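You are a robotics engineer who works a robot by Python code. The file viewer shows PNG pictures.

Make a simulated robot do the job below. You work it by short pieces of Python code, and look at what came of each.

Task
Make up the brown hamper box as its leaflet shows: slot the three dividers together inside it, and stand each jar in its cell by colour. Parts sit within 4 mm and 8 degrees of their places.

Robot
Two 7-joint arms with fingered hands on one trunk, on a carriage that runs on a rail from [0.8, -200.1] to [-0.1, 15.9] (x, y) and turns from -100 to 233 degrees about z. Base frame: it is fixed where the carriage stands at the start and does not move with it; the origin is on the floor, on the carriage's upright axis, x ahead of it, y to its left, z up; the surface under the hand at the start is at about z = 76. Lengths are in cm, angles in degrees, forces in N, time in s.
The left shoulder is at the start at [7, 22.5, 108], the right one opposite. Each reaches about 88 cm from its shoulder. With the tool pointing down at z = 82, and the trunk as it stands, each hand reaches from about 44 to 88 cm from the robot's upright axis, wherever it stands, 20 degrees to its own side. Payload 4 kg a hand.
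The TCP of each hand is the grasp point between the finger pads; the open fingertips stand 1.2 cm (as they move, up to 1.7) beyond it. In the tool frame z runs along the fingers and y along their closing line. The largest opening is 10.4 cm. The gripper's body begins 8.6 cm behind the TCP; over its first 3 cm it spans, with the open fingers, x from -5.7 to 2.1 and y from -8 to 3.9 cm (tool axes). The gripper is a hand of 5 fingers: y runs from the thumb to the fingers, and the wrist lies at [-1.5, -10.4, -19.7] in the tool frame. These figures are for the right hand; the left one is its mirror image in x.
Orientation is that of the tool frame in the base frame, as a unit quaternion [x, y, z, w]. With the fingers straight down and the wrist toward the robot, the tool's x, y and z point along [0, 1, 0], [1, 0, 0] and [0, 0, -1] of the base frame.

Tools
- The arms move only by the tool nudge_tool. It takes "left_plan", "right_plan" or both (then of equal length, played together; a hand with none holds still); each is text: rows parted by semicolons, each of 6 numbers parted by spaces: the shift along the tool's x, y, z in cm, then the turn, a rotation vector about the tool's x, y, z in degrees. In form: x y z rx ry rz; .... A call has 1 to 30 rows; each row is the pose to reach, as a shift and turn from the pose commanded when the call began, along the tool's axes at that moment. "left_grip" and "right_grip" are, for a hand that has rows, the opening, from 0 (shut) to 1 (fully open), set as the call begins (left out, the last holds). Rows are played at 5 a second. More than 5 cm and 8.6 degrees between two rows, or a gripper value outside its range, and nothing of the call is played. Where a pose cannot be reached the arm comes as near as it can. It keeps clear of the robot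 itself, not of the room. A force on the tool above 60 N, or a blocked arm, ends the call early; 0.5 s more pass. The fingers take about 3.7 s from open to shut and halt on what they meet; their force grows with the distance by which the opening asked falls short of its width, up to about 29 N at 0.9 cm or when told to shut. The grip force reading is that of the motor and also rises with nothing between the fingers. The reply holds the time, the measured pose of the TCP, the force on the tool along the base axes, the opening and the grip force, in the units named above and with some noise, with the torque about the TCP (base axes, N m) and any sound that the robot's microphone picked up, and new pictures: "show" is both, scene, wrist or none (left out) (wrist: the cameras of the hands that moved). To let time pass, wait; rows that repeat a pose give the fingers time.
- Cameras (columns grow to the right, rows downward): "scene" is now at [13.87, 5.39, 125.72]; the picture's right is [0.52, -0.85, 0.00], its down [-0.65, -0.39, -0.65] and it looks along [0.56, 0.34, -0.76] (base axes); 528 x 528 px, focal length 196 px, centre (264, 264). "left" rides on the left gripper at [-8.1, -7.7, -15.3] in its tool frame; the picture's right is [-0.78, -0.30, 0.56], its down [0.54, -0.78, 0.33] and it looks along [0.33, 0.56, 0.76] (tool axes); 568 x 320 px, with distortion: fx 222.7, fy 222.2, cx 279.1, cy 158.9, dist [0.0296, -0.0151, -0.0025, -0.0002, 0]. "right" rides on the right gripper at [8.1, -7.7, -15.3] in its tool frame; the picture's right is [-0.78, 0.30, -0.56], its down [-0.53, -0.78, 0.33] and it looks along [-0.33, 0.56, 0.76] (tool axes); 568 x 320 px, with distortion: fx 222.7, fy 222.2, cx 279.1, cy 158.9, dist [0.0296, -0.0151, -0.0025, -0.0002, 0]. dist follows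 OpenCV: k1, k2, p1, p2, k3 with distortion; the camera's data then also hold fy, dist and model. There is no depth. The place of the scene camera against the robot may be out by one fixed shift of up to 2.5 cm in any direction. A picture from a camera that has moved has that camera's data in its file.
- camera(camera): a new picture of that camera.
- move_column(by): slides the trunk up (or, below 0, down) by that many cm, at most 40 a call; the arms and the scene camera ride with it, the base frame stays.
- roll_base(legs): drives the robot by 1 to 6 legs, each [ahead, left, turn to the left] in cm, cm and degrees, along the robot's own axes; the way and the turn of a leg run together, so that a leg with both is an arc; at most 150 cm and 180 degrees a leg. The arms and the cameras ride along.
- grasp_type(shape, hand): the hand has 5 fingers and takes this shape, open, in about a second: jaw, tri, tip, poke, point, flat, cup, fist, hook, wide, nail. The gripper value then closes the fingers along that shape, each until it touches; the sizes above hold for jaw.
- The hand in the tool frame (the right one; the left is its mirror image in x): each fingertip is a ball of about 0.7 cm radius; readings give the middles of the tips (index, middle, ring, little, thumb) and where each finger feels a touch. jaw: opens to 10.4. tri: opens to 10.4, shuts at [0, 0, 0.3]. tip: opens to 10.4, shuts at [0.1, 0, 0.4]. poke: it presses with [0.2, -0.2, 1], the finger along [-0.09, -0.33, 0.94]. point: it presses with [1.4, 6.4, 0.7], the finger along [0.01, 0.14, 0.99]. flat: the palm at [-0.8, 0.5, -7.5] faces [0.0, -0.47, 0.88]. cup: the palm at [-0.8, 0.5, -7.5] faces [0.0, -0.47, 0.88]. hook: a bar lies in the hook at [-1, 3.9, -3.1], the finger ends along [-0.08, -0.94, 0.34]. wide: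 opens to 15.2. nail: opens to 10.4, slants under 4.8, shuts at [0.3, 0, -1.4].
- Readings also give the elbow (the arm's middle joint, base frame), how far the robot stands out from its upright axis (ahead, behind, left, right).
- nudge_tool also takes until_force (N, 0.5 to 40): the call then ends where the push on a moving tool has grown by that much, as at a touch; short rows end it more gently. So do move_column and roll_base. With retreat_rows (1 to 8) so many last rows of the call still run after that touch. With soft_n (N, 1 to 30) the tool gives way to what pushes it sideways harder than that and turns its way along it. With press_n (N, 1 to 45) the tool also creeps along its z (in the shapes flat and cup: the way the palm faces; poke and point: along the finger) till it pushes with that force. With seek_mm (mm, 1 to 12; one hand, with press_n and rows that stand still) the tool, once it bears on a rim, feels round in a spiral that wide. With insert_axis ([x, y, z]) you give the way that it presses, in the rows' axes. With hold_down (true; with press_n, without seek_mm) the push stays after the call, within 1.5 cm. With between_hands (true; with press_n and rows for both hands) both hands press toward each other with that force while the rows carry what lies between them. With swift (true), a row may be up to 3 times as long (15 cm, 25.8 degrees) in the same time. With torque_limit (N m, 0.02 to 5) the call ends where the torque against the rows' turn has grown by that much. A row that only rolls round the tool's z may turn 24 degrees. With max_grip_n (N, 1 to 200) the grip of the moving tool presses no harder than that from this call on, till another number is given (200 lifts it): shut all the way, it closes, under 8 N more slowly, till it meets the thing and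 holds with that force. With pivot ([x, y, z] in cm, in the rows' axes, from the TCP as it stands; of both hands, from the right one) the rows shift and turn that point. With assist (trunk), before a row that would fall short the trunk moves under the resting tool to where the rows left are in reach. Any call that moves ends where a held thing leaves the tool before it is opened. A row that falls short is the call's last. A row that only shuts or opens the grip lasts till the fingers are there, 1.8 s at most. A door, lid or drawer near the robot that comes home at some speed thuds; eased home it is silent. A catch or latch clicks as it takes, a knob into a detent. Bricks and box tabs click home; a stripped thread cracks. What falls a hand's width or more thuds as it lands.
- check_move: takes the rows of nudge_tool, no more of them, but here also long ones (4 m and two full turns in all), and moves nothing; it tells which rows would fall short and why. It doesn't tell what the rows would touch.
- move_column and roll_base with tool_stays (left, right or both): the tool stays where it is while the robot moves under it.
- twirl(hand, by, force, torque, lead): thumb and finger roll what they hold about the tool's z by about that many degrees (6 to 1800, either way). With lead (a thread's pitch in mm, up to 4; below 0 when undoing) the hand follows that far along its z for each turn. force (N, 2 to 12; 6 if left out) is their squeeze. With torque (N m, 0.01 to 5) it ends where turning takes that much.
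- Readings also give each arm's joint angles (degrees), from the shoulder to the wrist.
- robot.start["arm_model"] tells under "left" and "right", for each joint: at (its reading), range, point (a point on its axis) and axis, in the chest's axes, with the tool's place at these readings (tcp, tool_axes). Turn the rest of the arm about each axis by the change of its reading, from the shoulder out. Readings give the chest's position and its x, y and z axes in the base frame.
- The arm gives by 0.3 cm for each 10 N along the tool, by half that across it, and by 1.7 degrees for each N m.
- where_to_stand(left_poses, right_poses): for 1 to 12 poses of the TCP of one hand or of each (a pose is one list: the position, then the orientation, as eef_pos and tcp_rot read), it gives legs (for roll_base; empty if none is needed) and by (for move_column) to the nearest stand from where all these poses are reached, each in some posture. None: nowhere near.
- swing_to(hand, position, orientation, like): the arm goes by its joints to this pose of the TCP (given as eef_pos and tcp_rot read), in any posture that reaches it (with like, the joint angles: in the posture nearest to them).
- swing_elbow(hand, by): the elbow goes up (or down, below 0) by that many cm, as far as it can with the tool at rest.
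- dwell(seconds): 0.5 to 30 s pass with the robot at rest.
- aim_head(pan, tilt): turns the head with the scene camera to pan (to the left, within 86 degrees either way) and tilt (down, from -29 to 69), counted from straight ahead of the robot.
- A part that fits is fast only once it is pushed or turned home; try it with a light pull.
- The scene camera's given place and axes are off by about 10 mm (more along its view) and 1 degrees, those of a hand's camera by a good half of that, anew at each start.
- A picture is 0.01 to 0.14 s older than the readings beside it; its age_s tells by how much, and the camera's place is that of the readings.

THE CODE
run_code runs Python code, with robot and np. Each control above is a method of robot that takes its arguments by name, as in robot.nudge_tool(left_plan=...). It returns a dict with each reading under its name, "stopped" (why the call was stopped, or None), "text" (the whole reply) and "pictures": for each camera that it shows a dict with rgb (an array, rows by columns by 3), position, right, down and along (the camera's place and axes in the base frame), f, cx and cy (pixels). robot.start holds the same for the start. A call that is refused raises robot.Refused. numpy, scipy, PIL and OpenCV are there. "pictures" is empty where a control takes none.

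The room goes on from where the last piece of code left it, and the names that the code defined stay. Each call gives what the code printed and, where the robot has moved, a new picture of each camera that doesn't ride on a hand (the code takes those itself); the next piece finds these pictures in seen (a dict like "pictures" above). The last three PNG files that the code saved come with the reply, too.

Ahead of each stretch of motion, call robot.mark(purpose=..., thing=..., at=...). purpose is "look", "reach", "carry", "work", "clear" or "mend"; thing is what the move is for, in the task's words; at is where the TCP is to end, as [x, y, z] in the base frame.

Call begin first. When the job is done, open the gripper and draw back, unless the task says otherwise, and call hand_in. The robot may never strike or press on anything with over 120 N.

Request:
begin()

```text
The code runs in /workdir/runs/start0.
time: 0.0
left_eef_pos: [35.04, 51.35, 107.33]
left_tcp_rot: [0.708, 0.707, 0.0, 0.0]
left_wrist_force: [-0.1, 0.1, -0.3]
left_torque: [0.01, -0.01, 0.0]
left_gripper_width: 10.35
left_gripper_force: 0.0
left_shape: jaw
left_fingertips: [[-0.59, 5.86, 0.26], [1.05, 5.96, 0.4], [2.68, 6.03, 0.0], [4.28, 5.65, -1.8], [-0.02, -5.91, 0.2]]
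left_joint angles: [-18.0, 75.6, 70.3, 112.7, 87.9, -106.4, 9.5]
left_elbow: [5.73, 55.87, 101.71]
right_eef_pos: [62.32, 4.46, 106.98]
right_tcp_rot: [0.707, 0.707, 0.0, 0.0]
right_wrist_force: [0.5, -0.5, -0.4]
right_torque: [0.02, 0.04, -0.03]
right_gripper_width: 10.37
right_gripper_force: 0.0
right_shape: jaw
right_fingertips: [[0.67, 5.81, 0.28], [-1.13, 5.9, 0.43], [-2.82, 5.89, -0.02], [-4.3, 5.65, -1.91], [0.01, -5.93, 0.14]]
right_joint angles: [104.9, 7.5, -78.0, 74.5, -113.5, 92.2, -115.8]
right_elbow: [39.9, -25.09, 117.19]
trunk travel left (down, up): [-57.5, 36.5]
robot x, y, heading: [-0.02, 0.25, -0.3]
stands out: [69.9, 22.8, 61.8, 222.2]
chest position: [0.02, -0.07, 107.94]
chest axes: [[1.0, 0.0, 0.0], [0.0, 1.0, 0.0], [0.0, 0.0, 1.0]]
head pan, tilt: [31.3, 49.3]
at 0 s; pictures: scene
```

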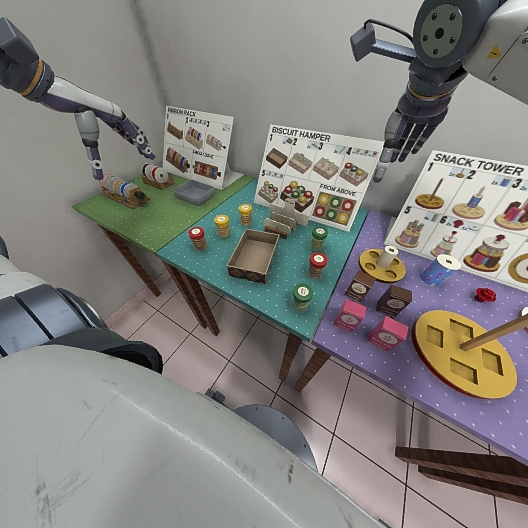

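```python
from PIL import Image
import cv2, json
print(robot.start.keys())
print(robot.start['text'])
print(json.dumps(robot.start['arm_model'],default=lambda o:o.tolist() if hasattr(o,'tolist') else str(o)))
def cam(n):
    r=robot.camera(camera=n); return r['pictures'][n]
S0=cam('scene'); L0=cam('left'); R0=cam('right')
for p in (S0,L0,R0): print({k:v for k,v in p.items() if k!='rgb'})
def crop(p,box,s,name):
    im=Image.fromarray(p['rgb']).crop(box); im=im.resize((int(im.width*s),int(im.height*s)),Image.BICUBIC); im.save(name)
crop(S0,(170,110,400,340),5,'a.png')
crop(L0,(0,0,568,320),2,'b.png')
crop(R0,(0,0,568,320),2,'c.png')
```

```text
dict_keys(['stopped', 'text', 'time', 'left_eef_pos', 'left_tcp_rot', 'left_wrist_force', 'left_torque', 'left_gripper_width', 'left_gripper_force', 'left_shape', 'left_fingertips', 'left_joint angles', 'left_elbow', 'right_eef_pos', 'right_tcp_rot', 'right_wrist_force', 'right_torque', 'right_gripper_width', 'right_gripper_force', 'right_shape', 'right_fingertips', 'right_joint angles', 'right_elbow', 'trunk travel left (down, up)', 'robot x, y, heading', 'stands out', 'chest position', 'chest axes', 'head pan, tilt', 'pictures', 'arm_model'])
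time: 0.0
left_eef_pos: [35.04, 51.35, 107.33]
left_tcp_rot: [0.708, 0.707, 0.0, 0.0]
left_wrist_force: [-0.1, 0.1, -0.3]
left_torque: [0.01, -0.01, 0.0]
left_gripper_width: 10.35
left_gripper_force: 0.0
left_shape: jaw
left_fingertips: [[-0.59, 5.86, 0.26], [1.05, 5.96, 0.4], [2.68, 6.03, 0.0], [4.28, 5.65, -1.8], [-0.02, -5.91, 0.2]]
left_joint angles: [-18.0, 75.6, 70.3, 112.7, 87.9, -106.4, 9.5]
left_elbow: [5.73, 55.87, 101.71]
right_eef_pos: [62.32, 4.46, 106.98]
right_tcp_rot: [0.707, 0.707, 0.0, 0.0]
right_wrist_force: [0.5, -0.5, -0.4]
right_torque: [0.02, 0.04, -0.03]
right_gripper_width: 10.37
right_gripper_force: 0.0
right_shape: jaw
right_fingertips: [[0.67, 5.81, 0.28], [-1.13, 5.9, 0.43], [-2.82, 5.89, -0.02], [-4.3, 5.65, -1.91], [0.01, -5.93, 0.14]]
right_joint angles: [104.9, 7.5, -78.0, 74.5, -113.5, 92.2, -115.8]
right_elbow: [39.9, -25.09, 117.19]
trunk travel left (down, up): [-57.5, 36.5]
robot x, y, heading: [-0.02, 0.25, -0.3]
stands out: [69.9, 22.8, 61.8, 222.2]
chest position: [0.02, -0.07, 107.94]
chest axes: [[1.0, 0.0, 0.0], [0.0, 1.0, 0.0], [0.0, 0.0, 1.0]]
head pan, tilt: [31.3, 49.3]
{"left": {"at": [-18.0, 75.64, 70.26, 112.7, 87.85, -106.38, 9.47], "range": [[-66.0, 170.0], [-23.0, 147.0], [-147.0, 147.0], [2.0, 144.0], [-164.0, 164.0], [-115.0, 115.0], [-172.0, 172.0]], "point": [[7.0, 15.5, 0.0], [7.0, 22.5, 0.0], [6.22, 32.38, -2.41], [5.6, 55.9, -6.5], [11.92, 56.25, 1.8], [24.67, 52.8, 19.09], [27.98, 52.8, 14.7]], "axis": [[0.0, -1.0, 0.0], [0.951, 0.0, -0.3091], [0.0767, -0.9687, 0.2359], [0.7941, -0.0838, -0.602], [-0.5859, 0.1585, -0.7948], [-0.1321, -0.9863, -0.0992], [-0.6019, 0.0003, 0.7986]], "slides": [false, false, false, false, false, false, false], "tcp": [35.11, 51.3, -0.63], "tool_axes": [[0.0008, 1.0, 0.0002], [1.0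, -0.0008, 0.0001], [0.0001, 0.0002, -1.0]]}, "right": {"at": [104.92, 7.52, -78.04, 74.49, -113.45, 92.23, -115.81], "range": [[-66.0, 170.0], [-23.0, 147.0], [-147.0, 147.0], [2.0, 144.0], [-164.0, 164.0], [-115.0, 115.0], [-172.0, 172.0]], "point": [[7.0, -15.5, 0.0], [7.0, -22.5, 0.0], [16.77, -23.84, 2.6], [39.71, -25.01, 9.14], [44.84, -16.57, 12.51], [51.89, 3.0, 18.89], [55.2, 3.0, 14.49]], "axis": [[0.0, -1.0, 0.0], [0.2575, 0.0, -0.9663], [0.958, -0.1309, 0.2552], [-0.2781, -0.2054, 0.9383], [0.324, 0.8996, 0.293], [-0.7189, 0.4354, -0.5419], [0.6019, 0.0, -0.7986]], "slides": [false, false, false, false, false, false, false], "tcp": [62.33, 4.5, -0.84], "tool_axes": [[0.0001, 1.0, 0.0], [1.0, -0.0001, 0.0001], [0.0001, 0.0, -1.0]]}}
{'position': array([ 13.87,   5.39, 125.72]), 'right': array([ 0.5194, -0.8545,  0.    ]), 'down': array([-0.6479, -0.3938, -0.6521]), 'along': array([ 0.5572,  0.3387, -0.7581]), 'f': 196.1, 'cx': 264.0, 'cy': 264.0, 'age_s': 0.098}
{'position': array([ 27.47,  43.2 , 122.63]), 'right': array([-0.2976, -0.7751, -0.5574]), 'down': array([-0.776 ,  0.5365, -0.3318]), 'along': array([ 0.5562,  0.3337, -0.7611]), 'f': 222.7, 'cx': 279.1, 'cy': 158.9, 'fy': 222.2, 'dist': array([ 0.0296, -0.0151, -0.0025, -0.0002,  0.    ]), 'model': 'radial', 'age_s': 0.096}
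{'position': array([ 54.61,  12.48, 122.32]), 'right': array([ 0.2964, -0.7765,  0.556 ]), 'down': array([-0.7775, -0.5343, -0.3317]), 'along': array([ 0.5546, -0.3339, -0.7621]), 'f': 222.7, 'cx': 279.1, 'cy': 158.9, 'fy': 222.2, 'dist': array([ 0.0296, -0.0151, -0.0025, -0.0002,  0.    ]), 'model': 'radial', 'age_s': 0.088}
at 0 s; pictures: a.png, b.png, c.png
```

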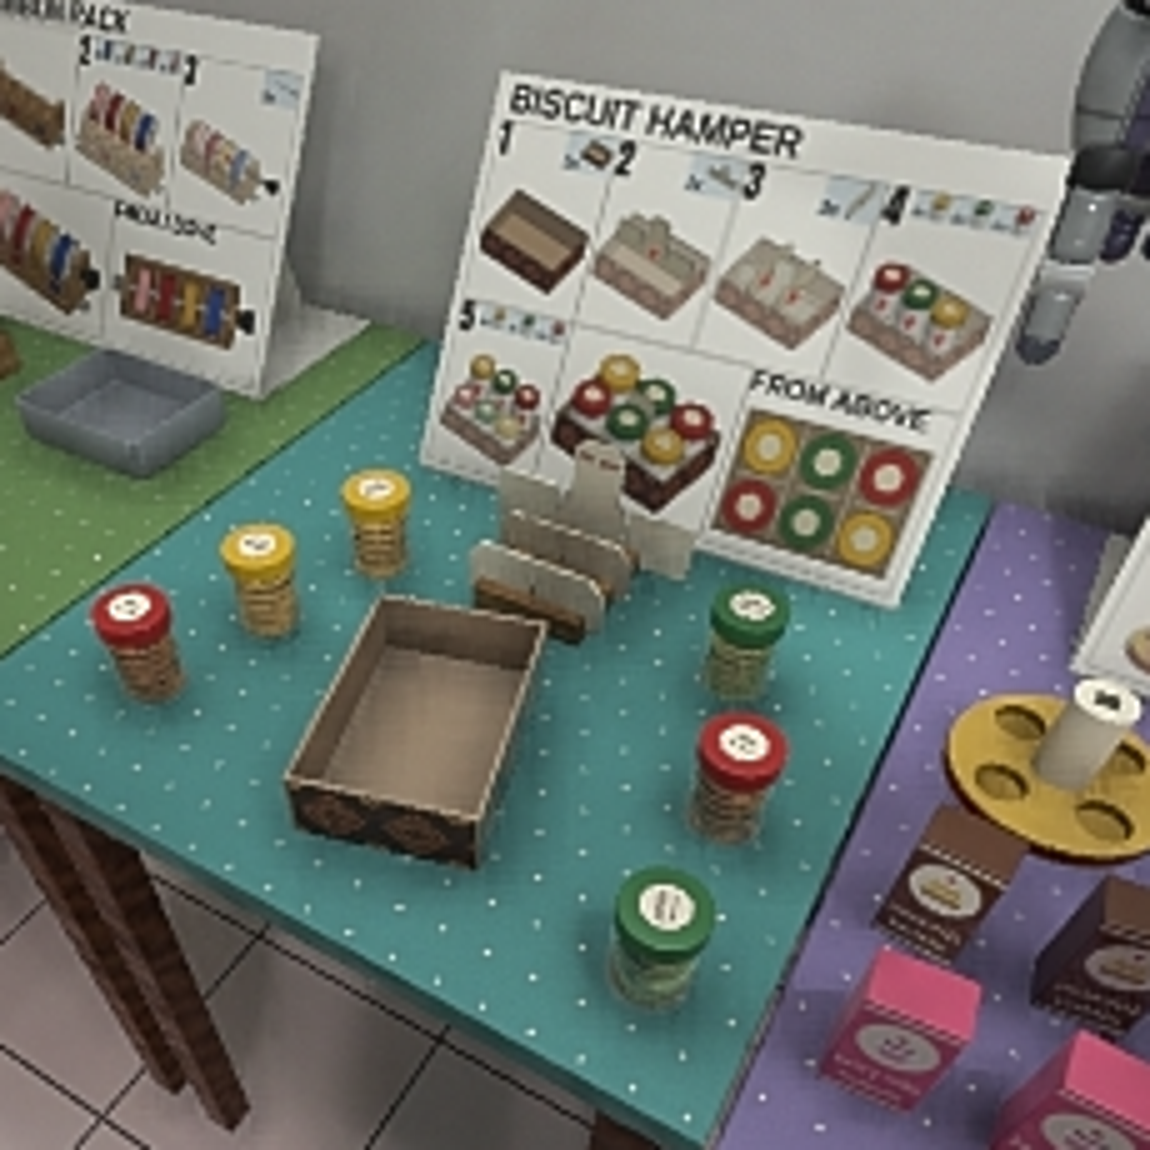

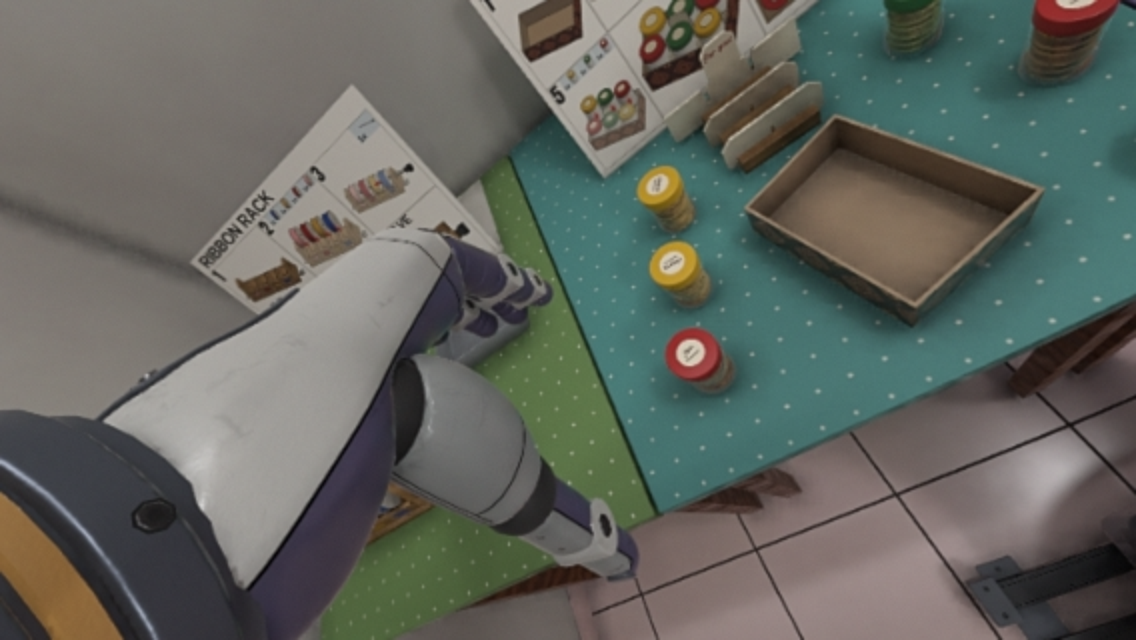

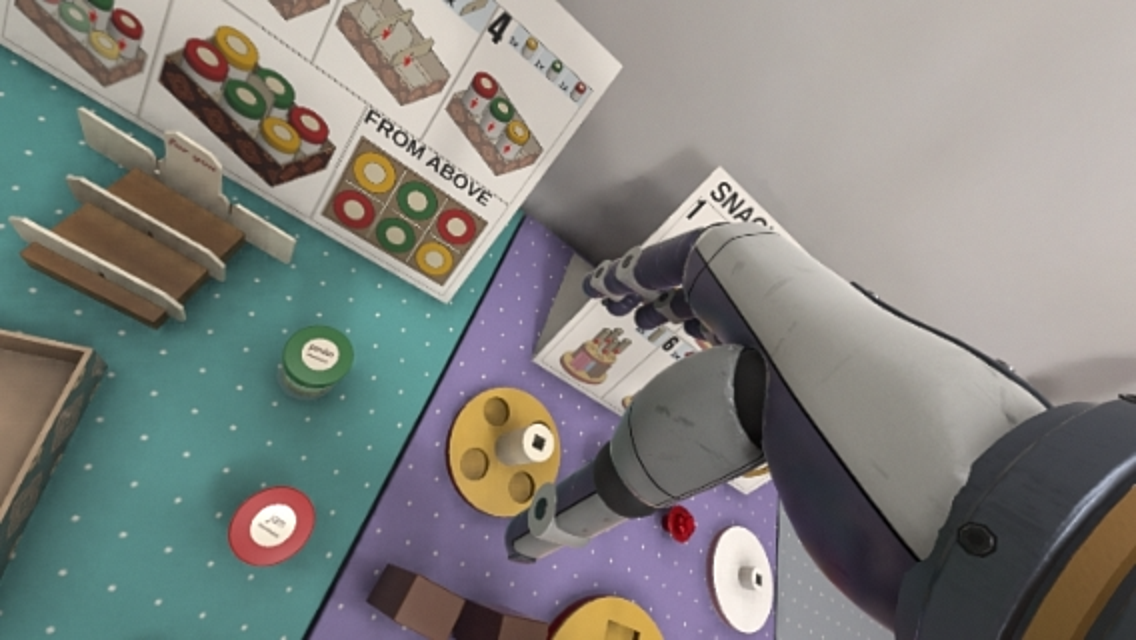

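```python
from scipy.spatial.transform import Rotation as Rot
from scipy.optimize import least_squares
def camavg(n,k=6):
    ps=[cam(n) for _ in range(k)]
    p=dict(ps[-1]); p['rgb']=np.clip(np.mean([q['rgb'].astype(float) for q in ps],0)+.5,0,255).astype(np.uint8)
    for key in ('position','right','down','along'): p[key]=np.mean([q[key] for q in ps],0)
    p['name']=n
    return p
S0=camavg('scene',8); L0=camavg('left',8); R0=camavg('right',8)
def KD(p):
    K=np.array([[p['f'],0,p['cx']],[0,p.get('fy',p['f']),p['cy']],[0,0,1.]]); return K,np.array(p.get('dist',np.zeros(5)),float)
def Rc(p):
    R=np.array([p['right'],p['down'],p['along']]).T
    u,s,vt=np.linalg.svd(R); return u@vt
def ray(p,uv):
    K,D=KD(p); n=cv2.undistortPoints(np.array(uv,float).reshape(-1,1,2),K,D).reshape(-1,2)
    d=np.c_[n,np.ones(len(n))]@Rc(p).T
    d/=np.linalg.norm(d,axis=1)[:,None]
    return d[0] if np.ndim(uv)==1 else d
def proj(p,X):
    K,D=KD(p); X=np.array(X,float); Xc=(X.reshape(-1,3)-p['position'])@Rc(p)
    x=Xc[:,0]/Xc[:,2]; y=Xc[:,1]/Xc[:,2]; r2=x*x+y*y
    k=1+D[0]*r2+D[1]*r2*r2+D[4]*r2**3
    xd=x*k+2*D[2]*x*y+D[3]*(r2+2*x*x); yd=y*k+D[2]*(r2+2*y*y)+2*D[3]*x*y
    uv=np.c_[K[0,0]*xd+K[0,2],K[1,1]*yd+K[1,2]]
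    return uv[0] if X.ndim==1 else uv
def onz(p,uv,z):
    d=ray(p,uv); 
    if d.ndim==1: return p['position']+d*(z-p['position'][2])/d[2]
    return p['position']+d*((z-p['position'][2])/d[:,2])[:,None]
def tri(obs):
    A=np.zeros((3,3));b=np.zeros(3)
    for p,uv in obs:
        d=ray(p,uv);M=np.eye(3)-np.outer(d,d);A+=M;b+=M@p['position']
    X=np.linalg.solve(A,b); return X,[np.round(proj(p,X)-uv,1) for p,uv in obs]
from PIL import ImageDraw
def zoom(p,box,s,name,pts=None,lines=None,step=10,gain=1.0):
    # pixel-centre convention: integer = pixel centre
    x0,y0,x1,y1=box
    im=Image.fromarray(np.clip(p['rgb']*gain,0,255).astype(np.uint8)).crop(box); im=im.resize((int(im.width*s),int(im.height*s)),Image.BICUBIC)
    d=ImageDraw.Draw(im)
    T=lambda uv:((uv[0]-x0+.5)*s,(uv[1]-y0+.5)*s)
    if step:
        for u in range((x0//step+1)*step,x1,step):
            X=T((u,0))[0]; d.line([(X,0),(X,8)],fill=(255,255,0)); d.text((X+2,8),str(u),fill=(255,255,0))
        for v in range((y0//step+1)*step,y1,step):
            Y=T((0,v))[1]; d.line([(0,Y),(8,Y)],fill=(255,255,0)); d.text((10,Y-5),str(v),fill=(255,255,0))
    if lines is not None:
        for L in lines:
            L=np.array(L,float); P=np.concatenate([np.linspace(L[i],L[i+1],8) for i in range(len(L)-1)])
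            d.line([T(q) for q in proj(p,P)],fill=(255,0,255),width=1)
    if pts is not None:
        for X in pts:
            q=T(proj(p,X) if len(X)==3 else X); d.ellipse([q[0]-3,q[1]-3,q[0]+3,q[1]+3],outline=(255,0,0))
    if name: im.save(name)
    return im
zoom(R0,(0,0,320,170),4.5,'a.png')
zoom(L0,(310,0,540,170),6,'b.png')
zoom(S0,(250,120,390,240),9,'c.png')
```

```text
at 0 s; pictures: a.png, b.png, c.png
```

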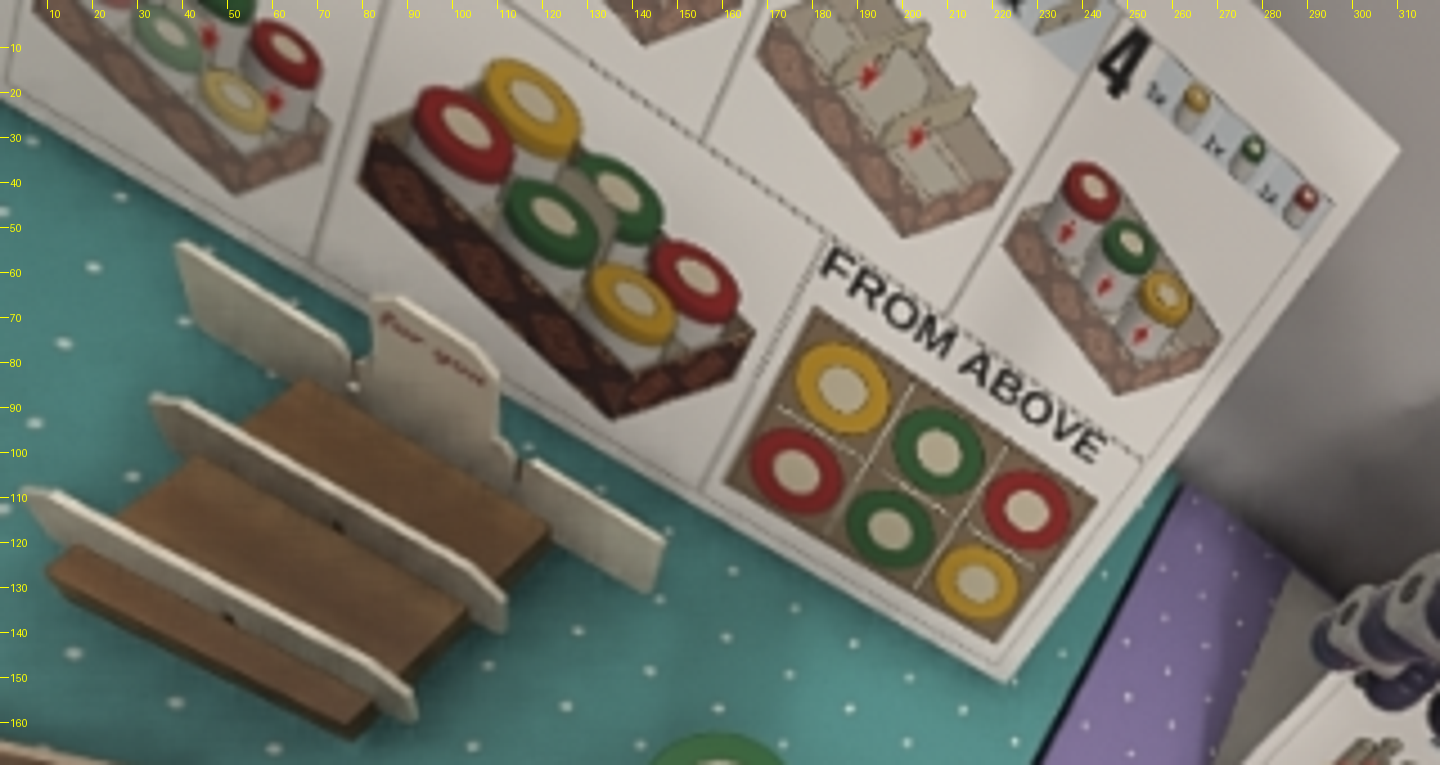

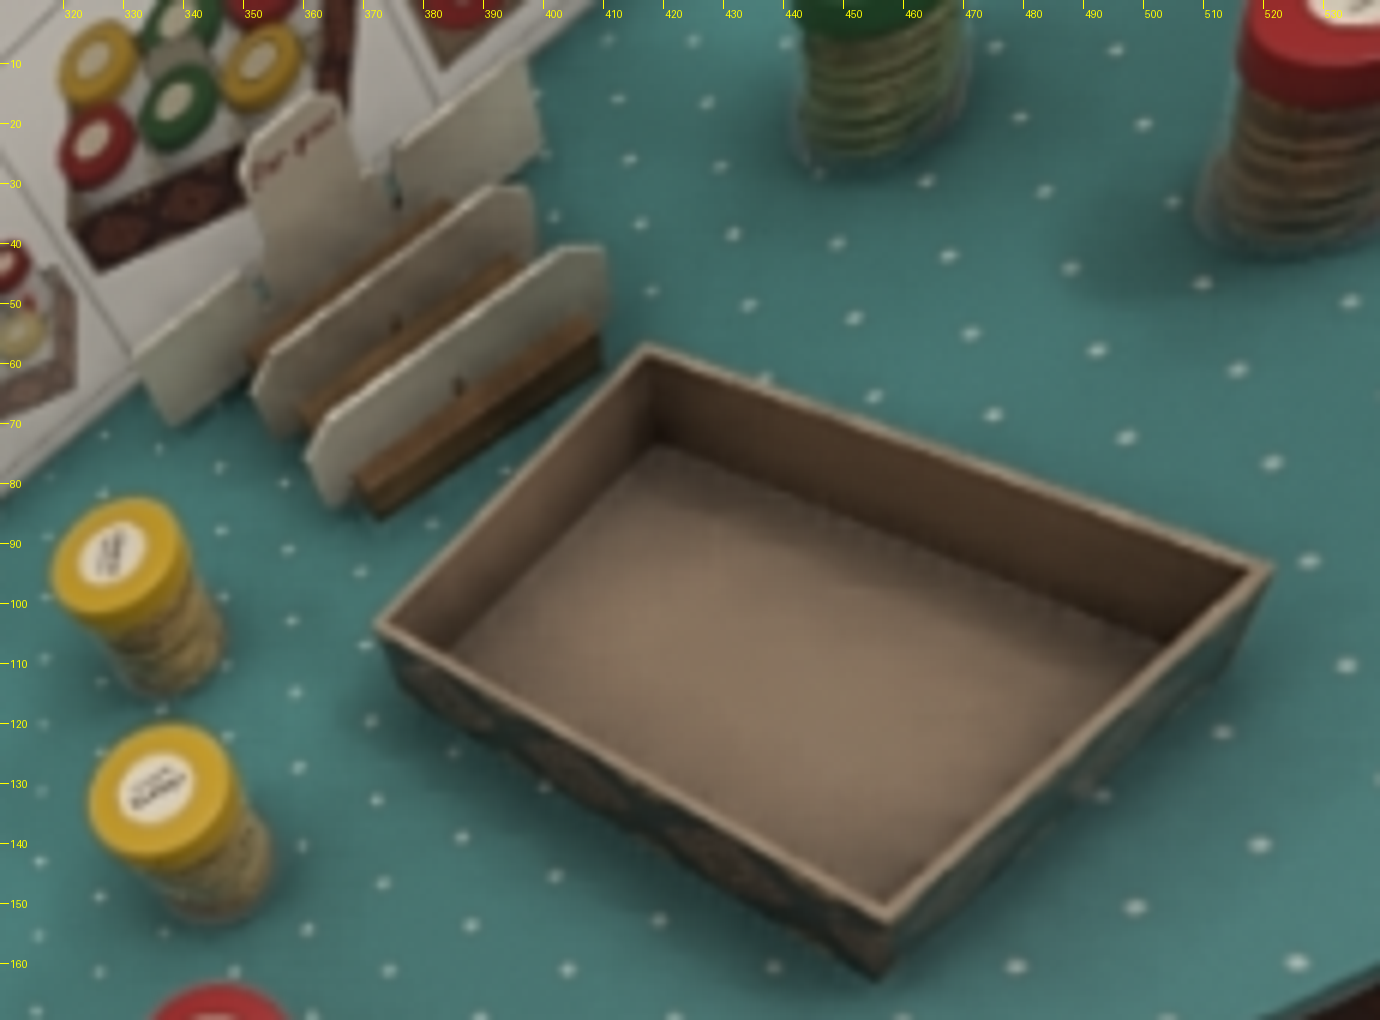

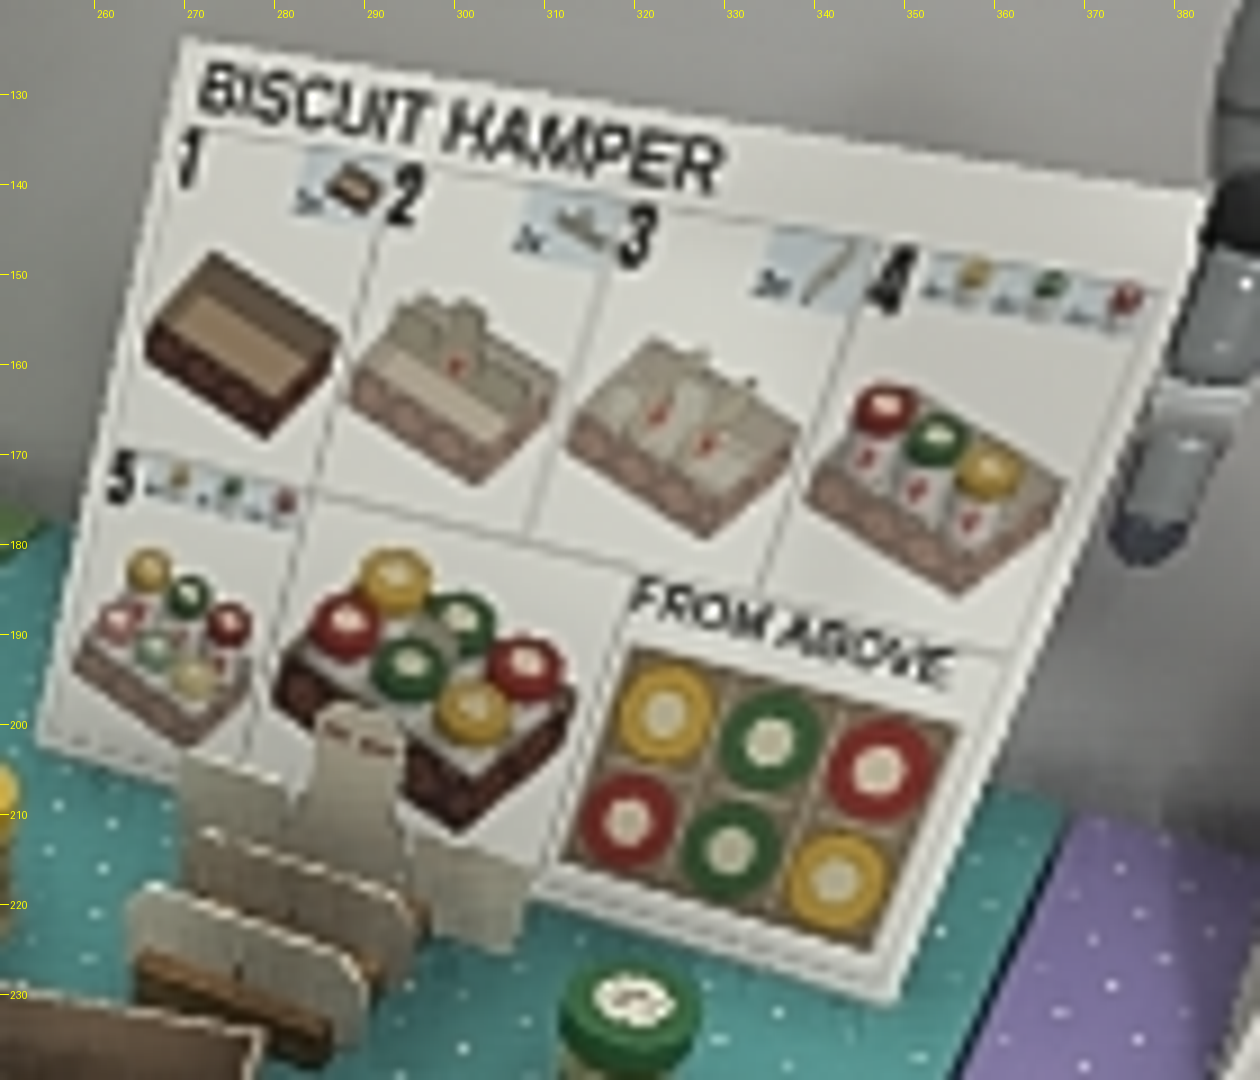

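```python
def topview(p,z,xr,yr,s=15,name=None,grid=5,gain=1.0):
    # image up = +x, image right = -y
    xs=np.arange(xr[1],xr[0],-1/s); ys=np.arange(yr[1],yr[0],-1/s)
    X,Y=np.meshgrid(xs,ys,indexing='ij')
    P=np.c_[X.ravel(),Y.ravel(),np.full(X.size,z)]
    uv=proj(p,P).reshape(X.shape+(2,)).astype(np.float32)
    Xc=(P-p['position'])@Rc(p); bad=((Xc[:,2]<=0)|(np.hypot(Xc[:,0],Xc[:,1])>1.7*Xc[:,2])).reshape(X.shape)
    uv[bad]=-10
    im=cv2.remap(p['rgb'],uv[...,0],uv[...,1],cv2.INTER_CUBIC)
    im=Image.fromarray(np.clip(im*gain,0,255).astype(np.uint8)); d=ImageDraw.Draw(im)
    if grid:
        for x in np.arange(np.ceil(xr[0]/grid)*grid,xr[1],grid):
            v=(xr[1]-x)*s; d.text((2,v-5),'%g'%x,fill=(255,255,0))
            for y in np.arange(np.ceil(yr[0]/grid)*grid,yr[1],grid):
                u=(yr[1]-y)*s; d.line([(u-3,v),(u+3,v)],fill=(255,255,0)); d.line([(u,v-3),(u,v+3)],fill=(255,255,0))
        for y in np.arange(np.ceil(yr[0]/grid)*grid,yr[1],grid):
            d.text(((yr[1]-y)*s-5,2),'%g'%y,fill=(255,255,0))
    if name: im.save(name)
    return im
topview(S0,76,(20,90),(-5,65),14,'a.png');topview(L0,76,(20,90),(-5,65),14,'b.png');topview(R0,76,(20,90),(-5,65),14,'c.png')
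```

```text
at 0 s; pictures: a.png, b.png, c.png
```

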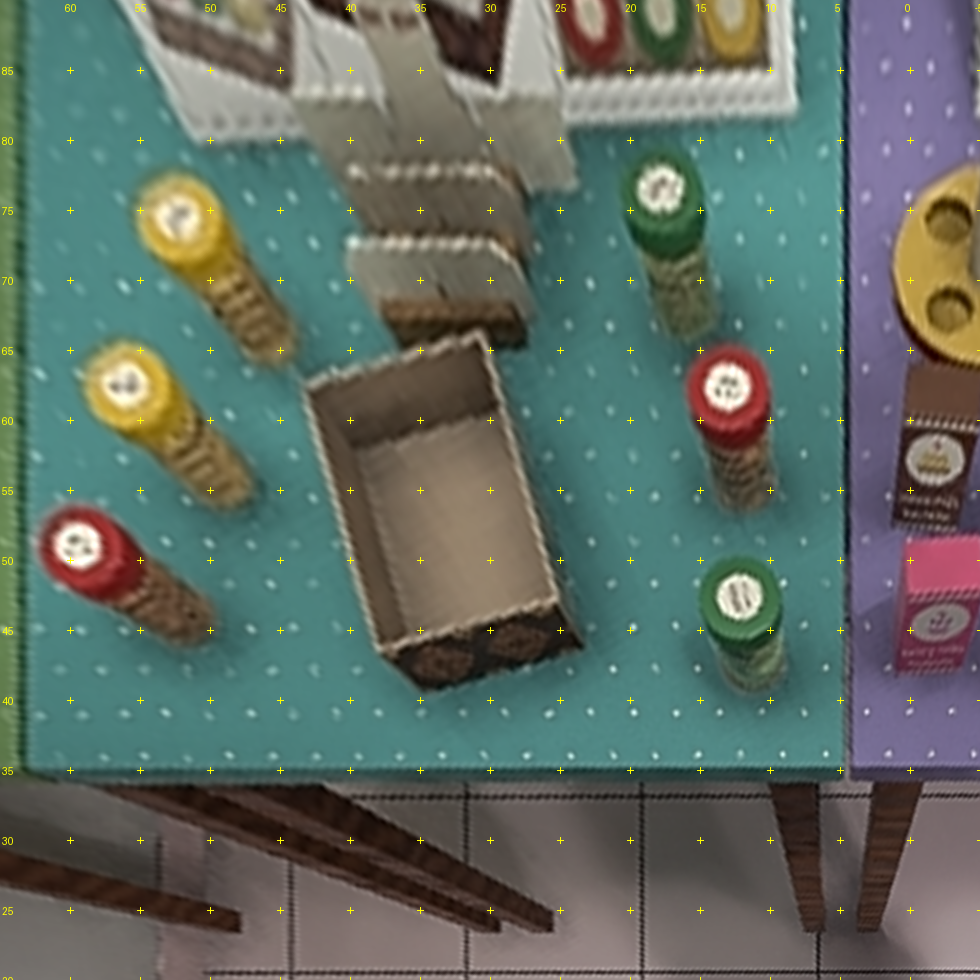

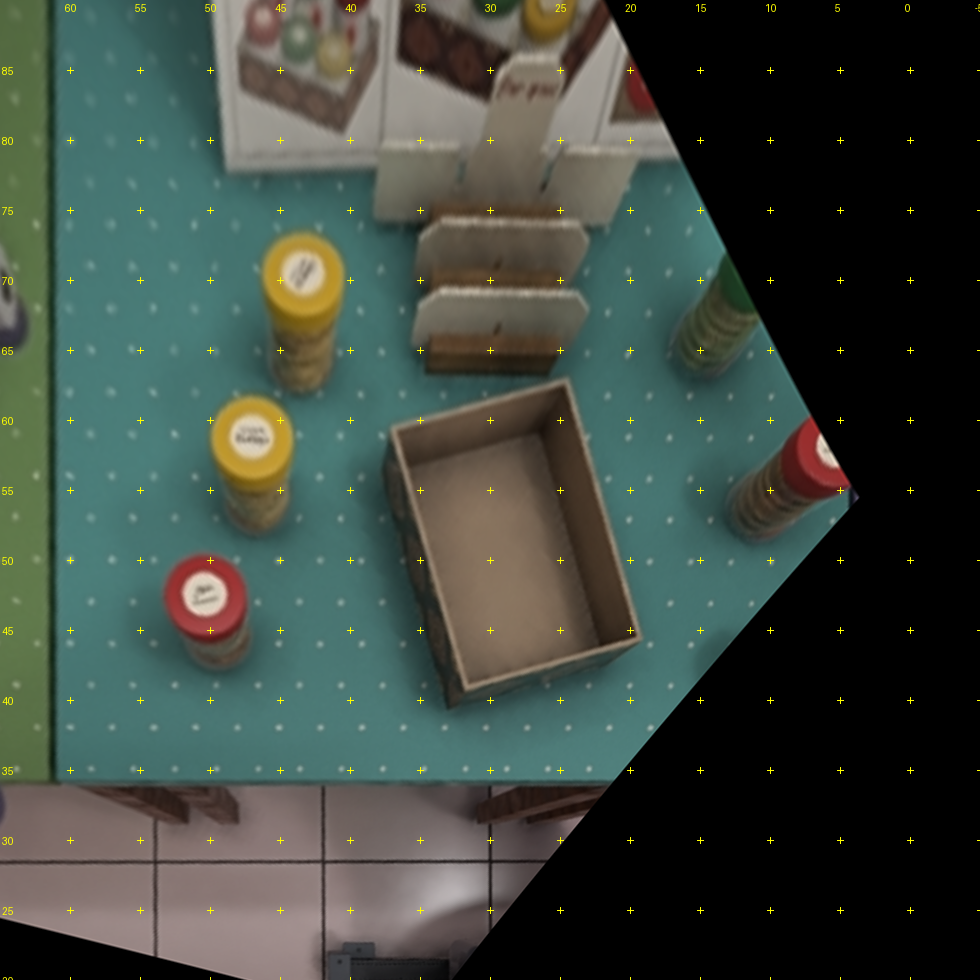

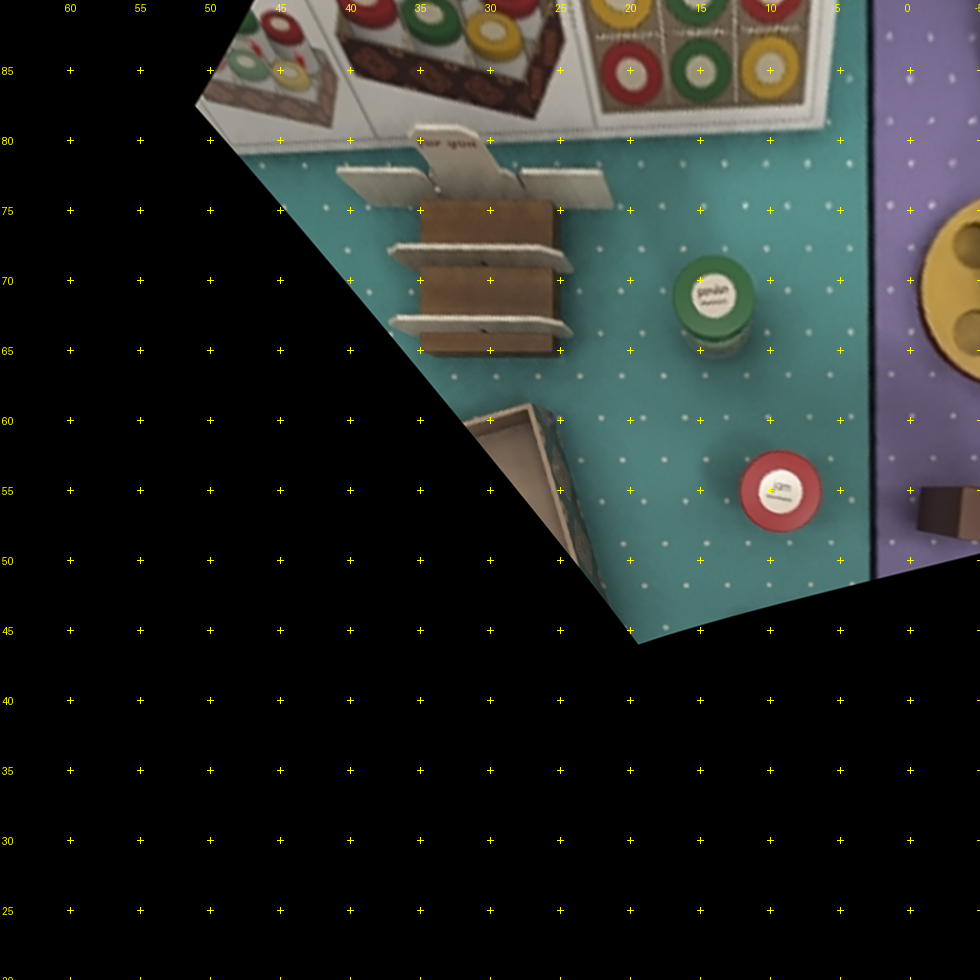

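```python
from scipy import ndimage as ndi
def dots(p,thr=12):
    im=p['rgb'].astype(np.float32); r=im[...,0]
    ksz=9 if p['name']=='scene' else 15
    med=cv2.medianBlur(p['rgb'],ksz).astype(np.float32)
    teal=(med[...,1]>med[...,0]*1.3)&(med[...,2]>med[...,0]*1.25)&(abs(med[...,1]-med[...,2])<0.15*med[...,1])
    d=r-med[...,0]; g=ndi.gaussian_filter(d,0.8)
    mx=(g==ndi.maximum_filter(g,5))&(g>thr)&teal
    out=[]
    H,W=r.shape
    for v,u in zip(*np.nonzero(mx)):
        dist=np.linalg.norm(onz(p,(u,v),76)-p['position'])
        w=2 if p['name']=='scene' else (3 if dist>38 else 5)
        if u<w+1 or v<w+1 or u>=W-w-1 or v>=H-w-1: continue
        ring=np.r_[d[v-w-1,u-w-1:u+w+2],d[v+w+1,u-w-1:u+w+2],d[v-w-1:v+w+2,u-w-1],d[v-w-1:v+w+2,u+w+1]]
        if np.abs(ring).max()>max(0.5*g[v,u],8): continue
        q=d[v-w:v+w+1,u-w:u+w+1]; q=np.clip(q-0.25*q.max(),0,None)
        yy,xx=np.mgrid[-w:w+1,-w:w+1]
        out.append((u+(q*xx).sum()/q.sum(),v+(q*yy).sum()/q.sum()))
    return np.array(out)
import matplotlib; matplotlib.use('Agg'); import matplotlib.pyplot as plt
plt.figure(figsize=(12,12))
for p,c in ((S0,'k'),(L0,'r'),(R0,'b')):
    p['dots']=dots(p); X=onz(p,p['dots'],76); print(len(X)); plt.plot(-X[:,1],X[:,0],c+'.')
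plt.axis('equal'); plt.grid(); plt.savefig('a.png')
X=onz(R0,R0['dots'],76); print(np.round(X[np.lexsort((X[:,1],np.round(X[:,0]/3)))][:,:2],2))
```

```text
Traceback (most recent call last):
  File "code4", line 22, in <module>
    import matplotlib; matplotlib.use('Agg'); import matplotlib.pyplot as plt
    ^^^^^^^^^^^^^^^^^
ModuleNotFoundError: No module named 'matplotlib'
at 0 s; pictures: none, as the robot has not moved
```

```python
im=Image.new('RGB',(1200,1200),'white'); d=ImageDraw.Draw(im)
for p,c in ((S0,'black'),(L0,'red'),(R0,'blue')):
    p['dots']=dots(p); X=onz(p,p['dots'],76); print(len(X))
    for x,y,_ in X:
        u=(65-y)*18; v=(97-x)*18; d.ellipse([u-3,v-3,u+3,v+3],fill=c)
im.save('a.png')
X=onz(R0,R0['dots'],76); print(np.round(X[np.lexsort((X[:,1],np.round(X[:,0]/3)))][:,:2],2).tolist())
X=onz(L0,L0['dots'],76); print(np.round(X[np.lexsort((X[:,1],np.round((X[:,0]+1)/3)))][:,:2],2).tolist())
```

```text
61
118
72
[[45.21, 17.48], [48.28, 7.13], [48.26, 10.09], [48.23, 13.06], [48.21, 16.01], [48.19, 18.98], [48.21, 21.92], [51.28, 5.66], [51.26, 8.63], [51.24, 11.6], [51.22, 14.55], [51.2, 17.52], [51.18, 20.5], [54.32, 4.2], [54.26, 13.12], [54.23, 16.06], [54.21, 19.04], [54.2, 22.02], [57.27, 5.7], [57.22, 14.6], [57.2, 17.57], [57.18, 20.57], [57.15, 23.54], [60.29, 4.23], [60.26, 7.21], [60.24, 10.18], [60.22, 13.15], [60.21, 16.11], [60.19, 19.09], [60.18, 22.08], [63.26, 5.72], [63.25, 8.72], [63.21, 11.69], [63.21, 14.65], [63.19, 17.64], [63.19, 20.61], [63.17, 23.61], [63.15, 26.59], [63.13, 29.59], [63.12, 32.58], [66.32, 4.26], [66.29, 7.24], [66.27, 10.24], [66.23, 19.14], [66.23, 22.13], [69.31, 5.77], [69.3, 8.75], [69.26, 17.69], [69.24, 20.68], [69.23, 23.65], [69.17, 35.65], [69.17, 38.66], [72.28, 4.34], [72.3, 7.28], [72.27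, 10.27], [72.26, 16.22], [72.23, 19.21], [72.23, 22.2], [72.15, 40.2], [75.35, 5.83], [75.33, 8.79], [75.35, 11.79], [75.29, 14.75], [75.3, 17.73], [75.25, 38.72], [75.2, 41.75], [78.35, 4.34], [78.34, 7.34], [78.32, 10.32], [78.34, 13.27], [78.33, 16.25], [78.3, 19.25]]
[[35.11, 22.95], [35.11, 25.9], [35.11, 28.83], [35.12, 31.78], [35.11, 34.73], [35.12, 37.69], [35.11, 40.64], [35.11, 43.6], [35.11, 49.55], [35.11, 52.53], [35.11, 55.5], [35.12, 58.52], [38.04, 18.56], [38.05, 21.5], [38.04, 24.44], [38.05, 27.38], [38.05, 30.32], [38.06, 33.26], [38.06, 36.22], [38.07, 39.18], [38.06, 42.13], [38.07, 45.1], [38.06, 48.07], [38.09, 51.05], [38.07, 54.04], [38.09, 57.03], [41.04, 17.12], [41.05, 20.05], [41.05, 22.98], [41.09, 34.73], [41.07, 37.71], [41.08, 40.66], [41.09, 43.64], [41.09, 46.59], [41.1, 52.53], [41.08, 55.55], [41.1, 58.53], [43.96, 15.68], [43.97, 18.59], [44.02, 36.25], [44.03, 39.18], [44.01, 42.16], [44.06, 45.12], [44.08, 54.05], [44.05, 57.03], [46.9, 11.36], [46.9, 14.28], [46.93, 17.15], [47.01, 37.73], [47.0, 40.67], [47.05, 43.65], [47.03, 55.53], [47.06, 58.51], [49.86, 9.9], [49.86, 12.82], [49.89, 15.69], [49.91, 18.62], [49.96, 39.23], [50.02, 42.15], [49.99, 45.15], [50.03, 54.04], [50.05, 57.01], [52.88, 14.28], [52.89, 17.18], [52.91, 20.09], [52.99, 40.68], [53.05, 52.53], [53.04, 55.55], [53.05, 58.53], [55.81, 15.74], [55.81, 18.65], [55.93, 39.22], [55.96, 42.2], [55.96, 51.1], [56.0, 54.05], [56.05, 57.05], [58.73, 11.41], [58.73, 14.31], [58.75, 17.21], [58.8, 20.13], [58.9, 40.72], [59.01, 52.56], [59.0, 55.57], [59.03, 58.57], [61.7, 9.94], [61.69, 12.86], [61.75, 18.64], [61.74, 21.63], [61.9, 36.28], [61.84, 39.26], [61.98, 51.09], [62.02, 54.09], [62.03, 57.11], [64.73, 20.18], [64.88, 37.78], [65.03, 52.59], [65.09, 55.6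], [65.04, 58.52], [67.64, 18.7], [67.72, 21.6], [67.84, 39.29], [67.93, 48.15], [67.97, 51.14], [68.02, 54.09], [68.0, 57.09], [70.56, 17.26], [70.64, 20.16], [70.76, 37.82], [70.96, 52.62], [70.96, 55.56], [71.05, 58.56], [73.56, 15.82], [73.56, 18.74], [73.98, 51.15], [74.01, 54.09], [74.0, 57.1], [76.86, 52.69], [76.9, 55.6]]
at 0 s; pictures: a.png
```

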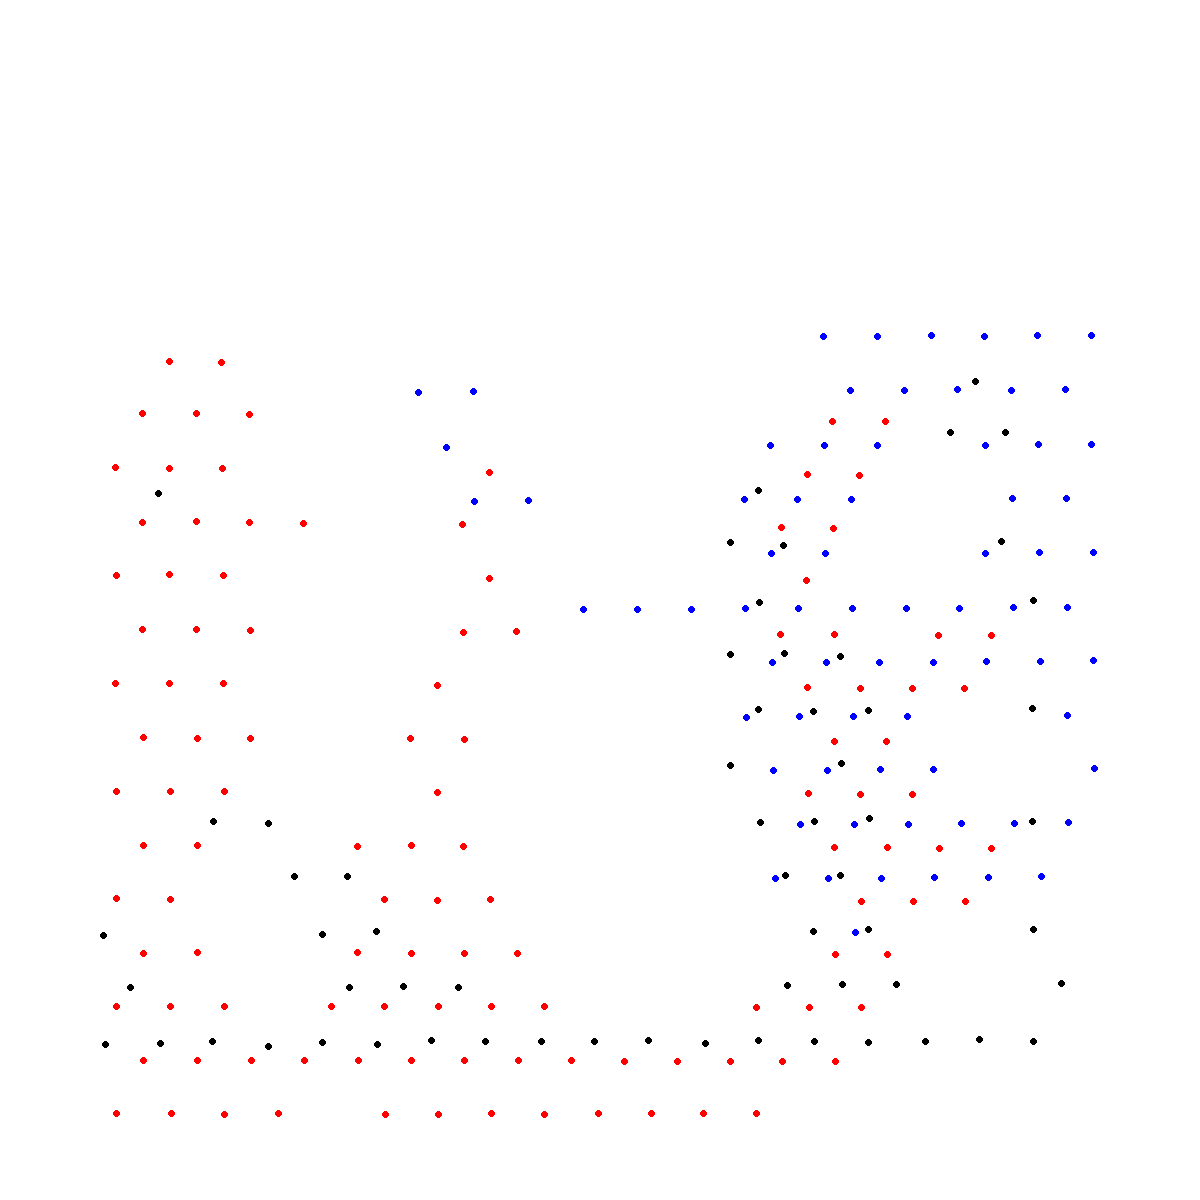

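```python
LAT=np.array([63.0,20.9,76.0,0.0,3.0,3.0])  # x0,y0,z,yaw(rad),sx,sy
def latxyz(ij,LAT):
    a=np.c_[ij[:,0]*LAT[4],ij[:,1]*LAT[5]]; c,s=np.cos(LAT[3]),np.sin(LAT[3])
    return np.c_[LAT[0]+c*a[:,0]-s*a[:,1],LAT[1]+s*a[:,0]+c*a[:,1],np.full(len(a),LAT[2])]
def assign(p,shift=(0,0),tol=0.6):
    X=onz(p,p['dots'],LAT[2])[:,:2]+shift-LAT[:2]; c,s=np.cos(LAT[3]),np.sin(LAT[3])
    a=np.c_[c*X[:,0]+s*X[:,1],-s*X[:,0]+c*X[:,1]]/LAT[4:6]
    i=np.round(a[:,0]); j=np.round(a[:,1]-0.5*(i%2))+0.5*(i%2)
    ij=np.c_[i,j]; ok=np.linalg.norm((a-ij)*3,axis=1)<tol
    p['ij']=ij[ok]; p['uv']=p['dots'][ok]; return ok.sum(),len(ok)
def setpose(p,R,t):
    p['position']=np.array(t); p['right'],p['down'],p['along']=R[:,0].copy(),R[:,1].copy(),R[:,2].copy()
for p in (S0,L0,R0):
    if 'R0' not in p: p['R0']=Rc(p); p['t0']=p['position'].copy()
print(assign(R0,(-0.2,0.3)),assign(L0,(1.1,-0.7)),assign(S0,(-0.3,-2.0)))
MNT={'scene':np.zeros(6),'left':np.zeros(6),'right':np.zeros(6)}
PRI={'scene':np.array([1.5,1.5,2,.017,.017,.017]),'left':np.array([.4,.4,.6,.007,.007,.007]),'right':np.array([.4,.4,.6,.007,.007,.007])}
VPRI=np.array([.05,.05,.05,.0012,.0012,.0012])
def apply(R,t,m): return R@Rot.from_rotvec(m[3:]).as_matrix(), t+R@m[:3]
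VIEWS=[S0,L0,R0]
def bundle(verbose=True):
    global LAT
    names=['scene','left','right']
    x0=np.r_[LAT,np.concatenate([MNT[n] for n in names]),np.concatenate([v.get('dv',np.zeros(6)) for v in VIEWS])]
    def res(x,store=False):
        lat=x[:6]; out=[[(lat[2]-76)/0.7]]
        for k,n in enumerate(names): out.append(x[6+6*k:12+6*k]/PRI[n])
        for k,v in enumerate(VIEWS):
            dv=x[24+6*k:30+6*k]; kk=names.index(v['name']); m=x[6+6*kk:12+6*kk]
            R,t=apply(*apply(v['R0'],v['t0'],dv),m); q=v if store else dict(v); setpose(q,R,t)
            e=(proj(q,latxyz(v['ij'],lat))-v['uv']); sg=0.3 if v['name']=='scene' else 0.2
            e2=e/sg; e2=np.sign(e2)*np.sqrt(2*(np.sqrt(1+e2**2)-1))
            out.append(e2.ravel()); out.append(dv/VPRI)
            if store:
                v['dv']=dv.copy()
                if verbose: print(v['name'],len(e),'rms',np.sqrt((e**2).mean()).round(3),dv[:3].round(2),np.degrees(dv[3:]).round(2))
        return np.concatenate(out)
    r=least_squares(res,x0,x_scale='jac'); res(r.x,True); LAT=r.x[:6].copy()
    sd=np.sqrt(np.diag(np.linalg.inv(r.jac.T@r.jac)))
    for k,n in enumerate(names):
        MNT[n]=r.x[6+6*k:12+6*k].copy(); print(n,MNT[n][:3].round(2),np.degrees(MNT[n][3:]).round(2),'sd',sd[6+6*k:9+6*k].round(2))
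    print('LAT',LAT.round(4),'sd',sd[:6].round(3))
bundle()
```

```text
(np.int64(72), 72) (np.int64(111), 118) (np.int64(58), 61)
scene 58 rms 0.159 [ 0.  0. -0.] [ 0. -0. -0.]
left 111 rms 0.098 [-0. -0. -0.] [ 0.01  0.01 -0.02]
right 72 rms 0.112 [-0. -0. -0.] [-0.02  0.   -0.01]
scene [ 1.62  1.75 -0.12] [ 0.13 -0.02 -0.03] sd [0.37 0.4  0.48]
left [-0.03 -0.15 -0.14] [ 0.34  0.44 -0.55] sd [0.32 0.33 0.37]
right [-0.19 -0.07 -0.29] [-0.67  0.06 -0.29] sd [0.35 0.3  0.36]
LAT [6.26032e+01 2.05609e+01 7.58298e+01 3.90000e-03 3.01570e+00 2.99170e+00] sd [0.404 0.318 0.533 0.005 0.032 0.032]
at 0 s; pictures: none, as the robot has not moved
```

```python
zoom(S0,(215,190,320,290),11,'a.png')
zoom(R0,(0,150,190,320),6,'b.png')
zoom(S0,(180,195,340,320),8,'c.png')
```

```text
at 0 s; pictures: a.png, b.png, c.png
```

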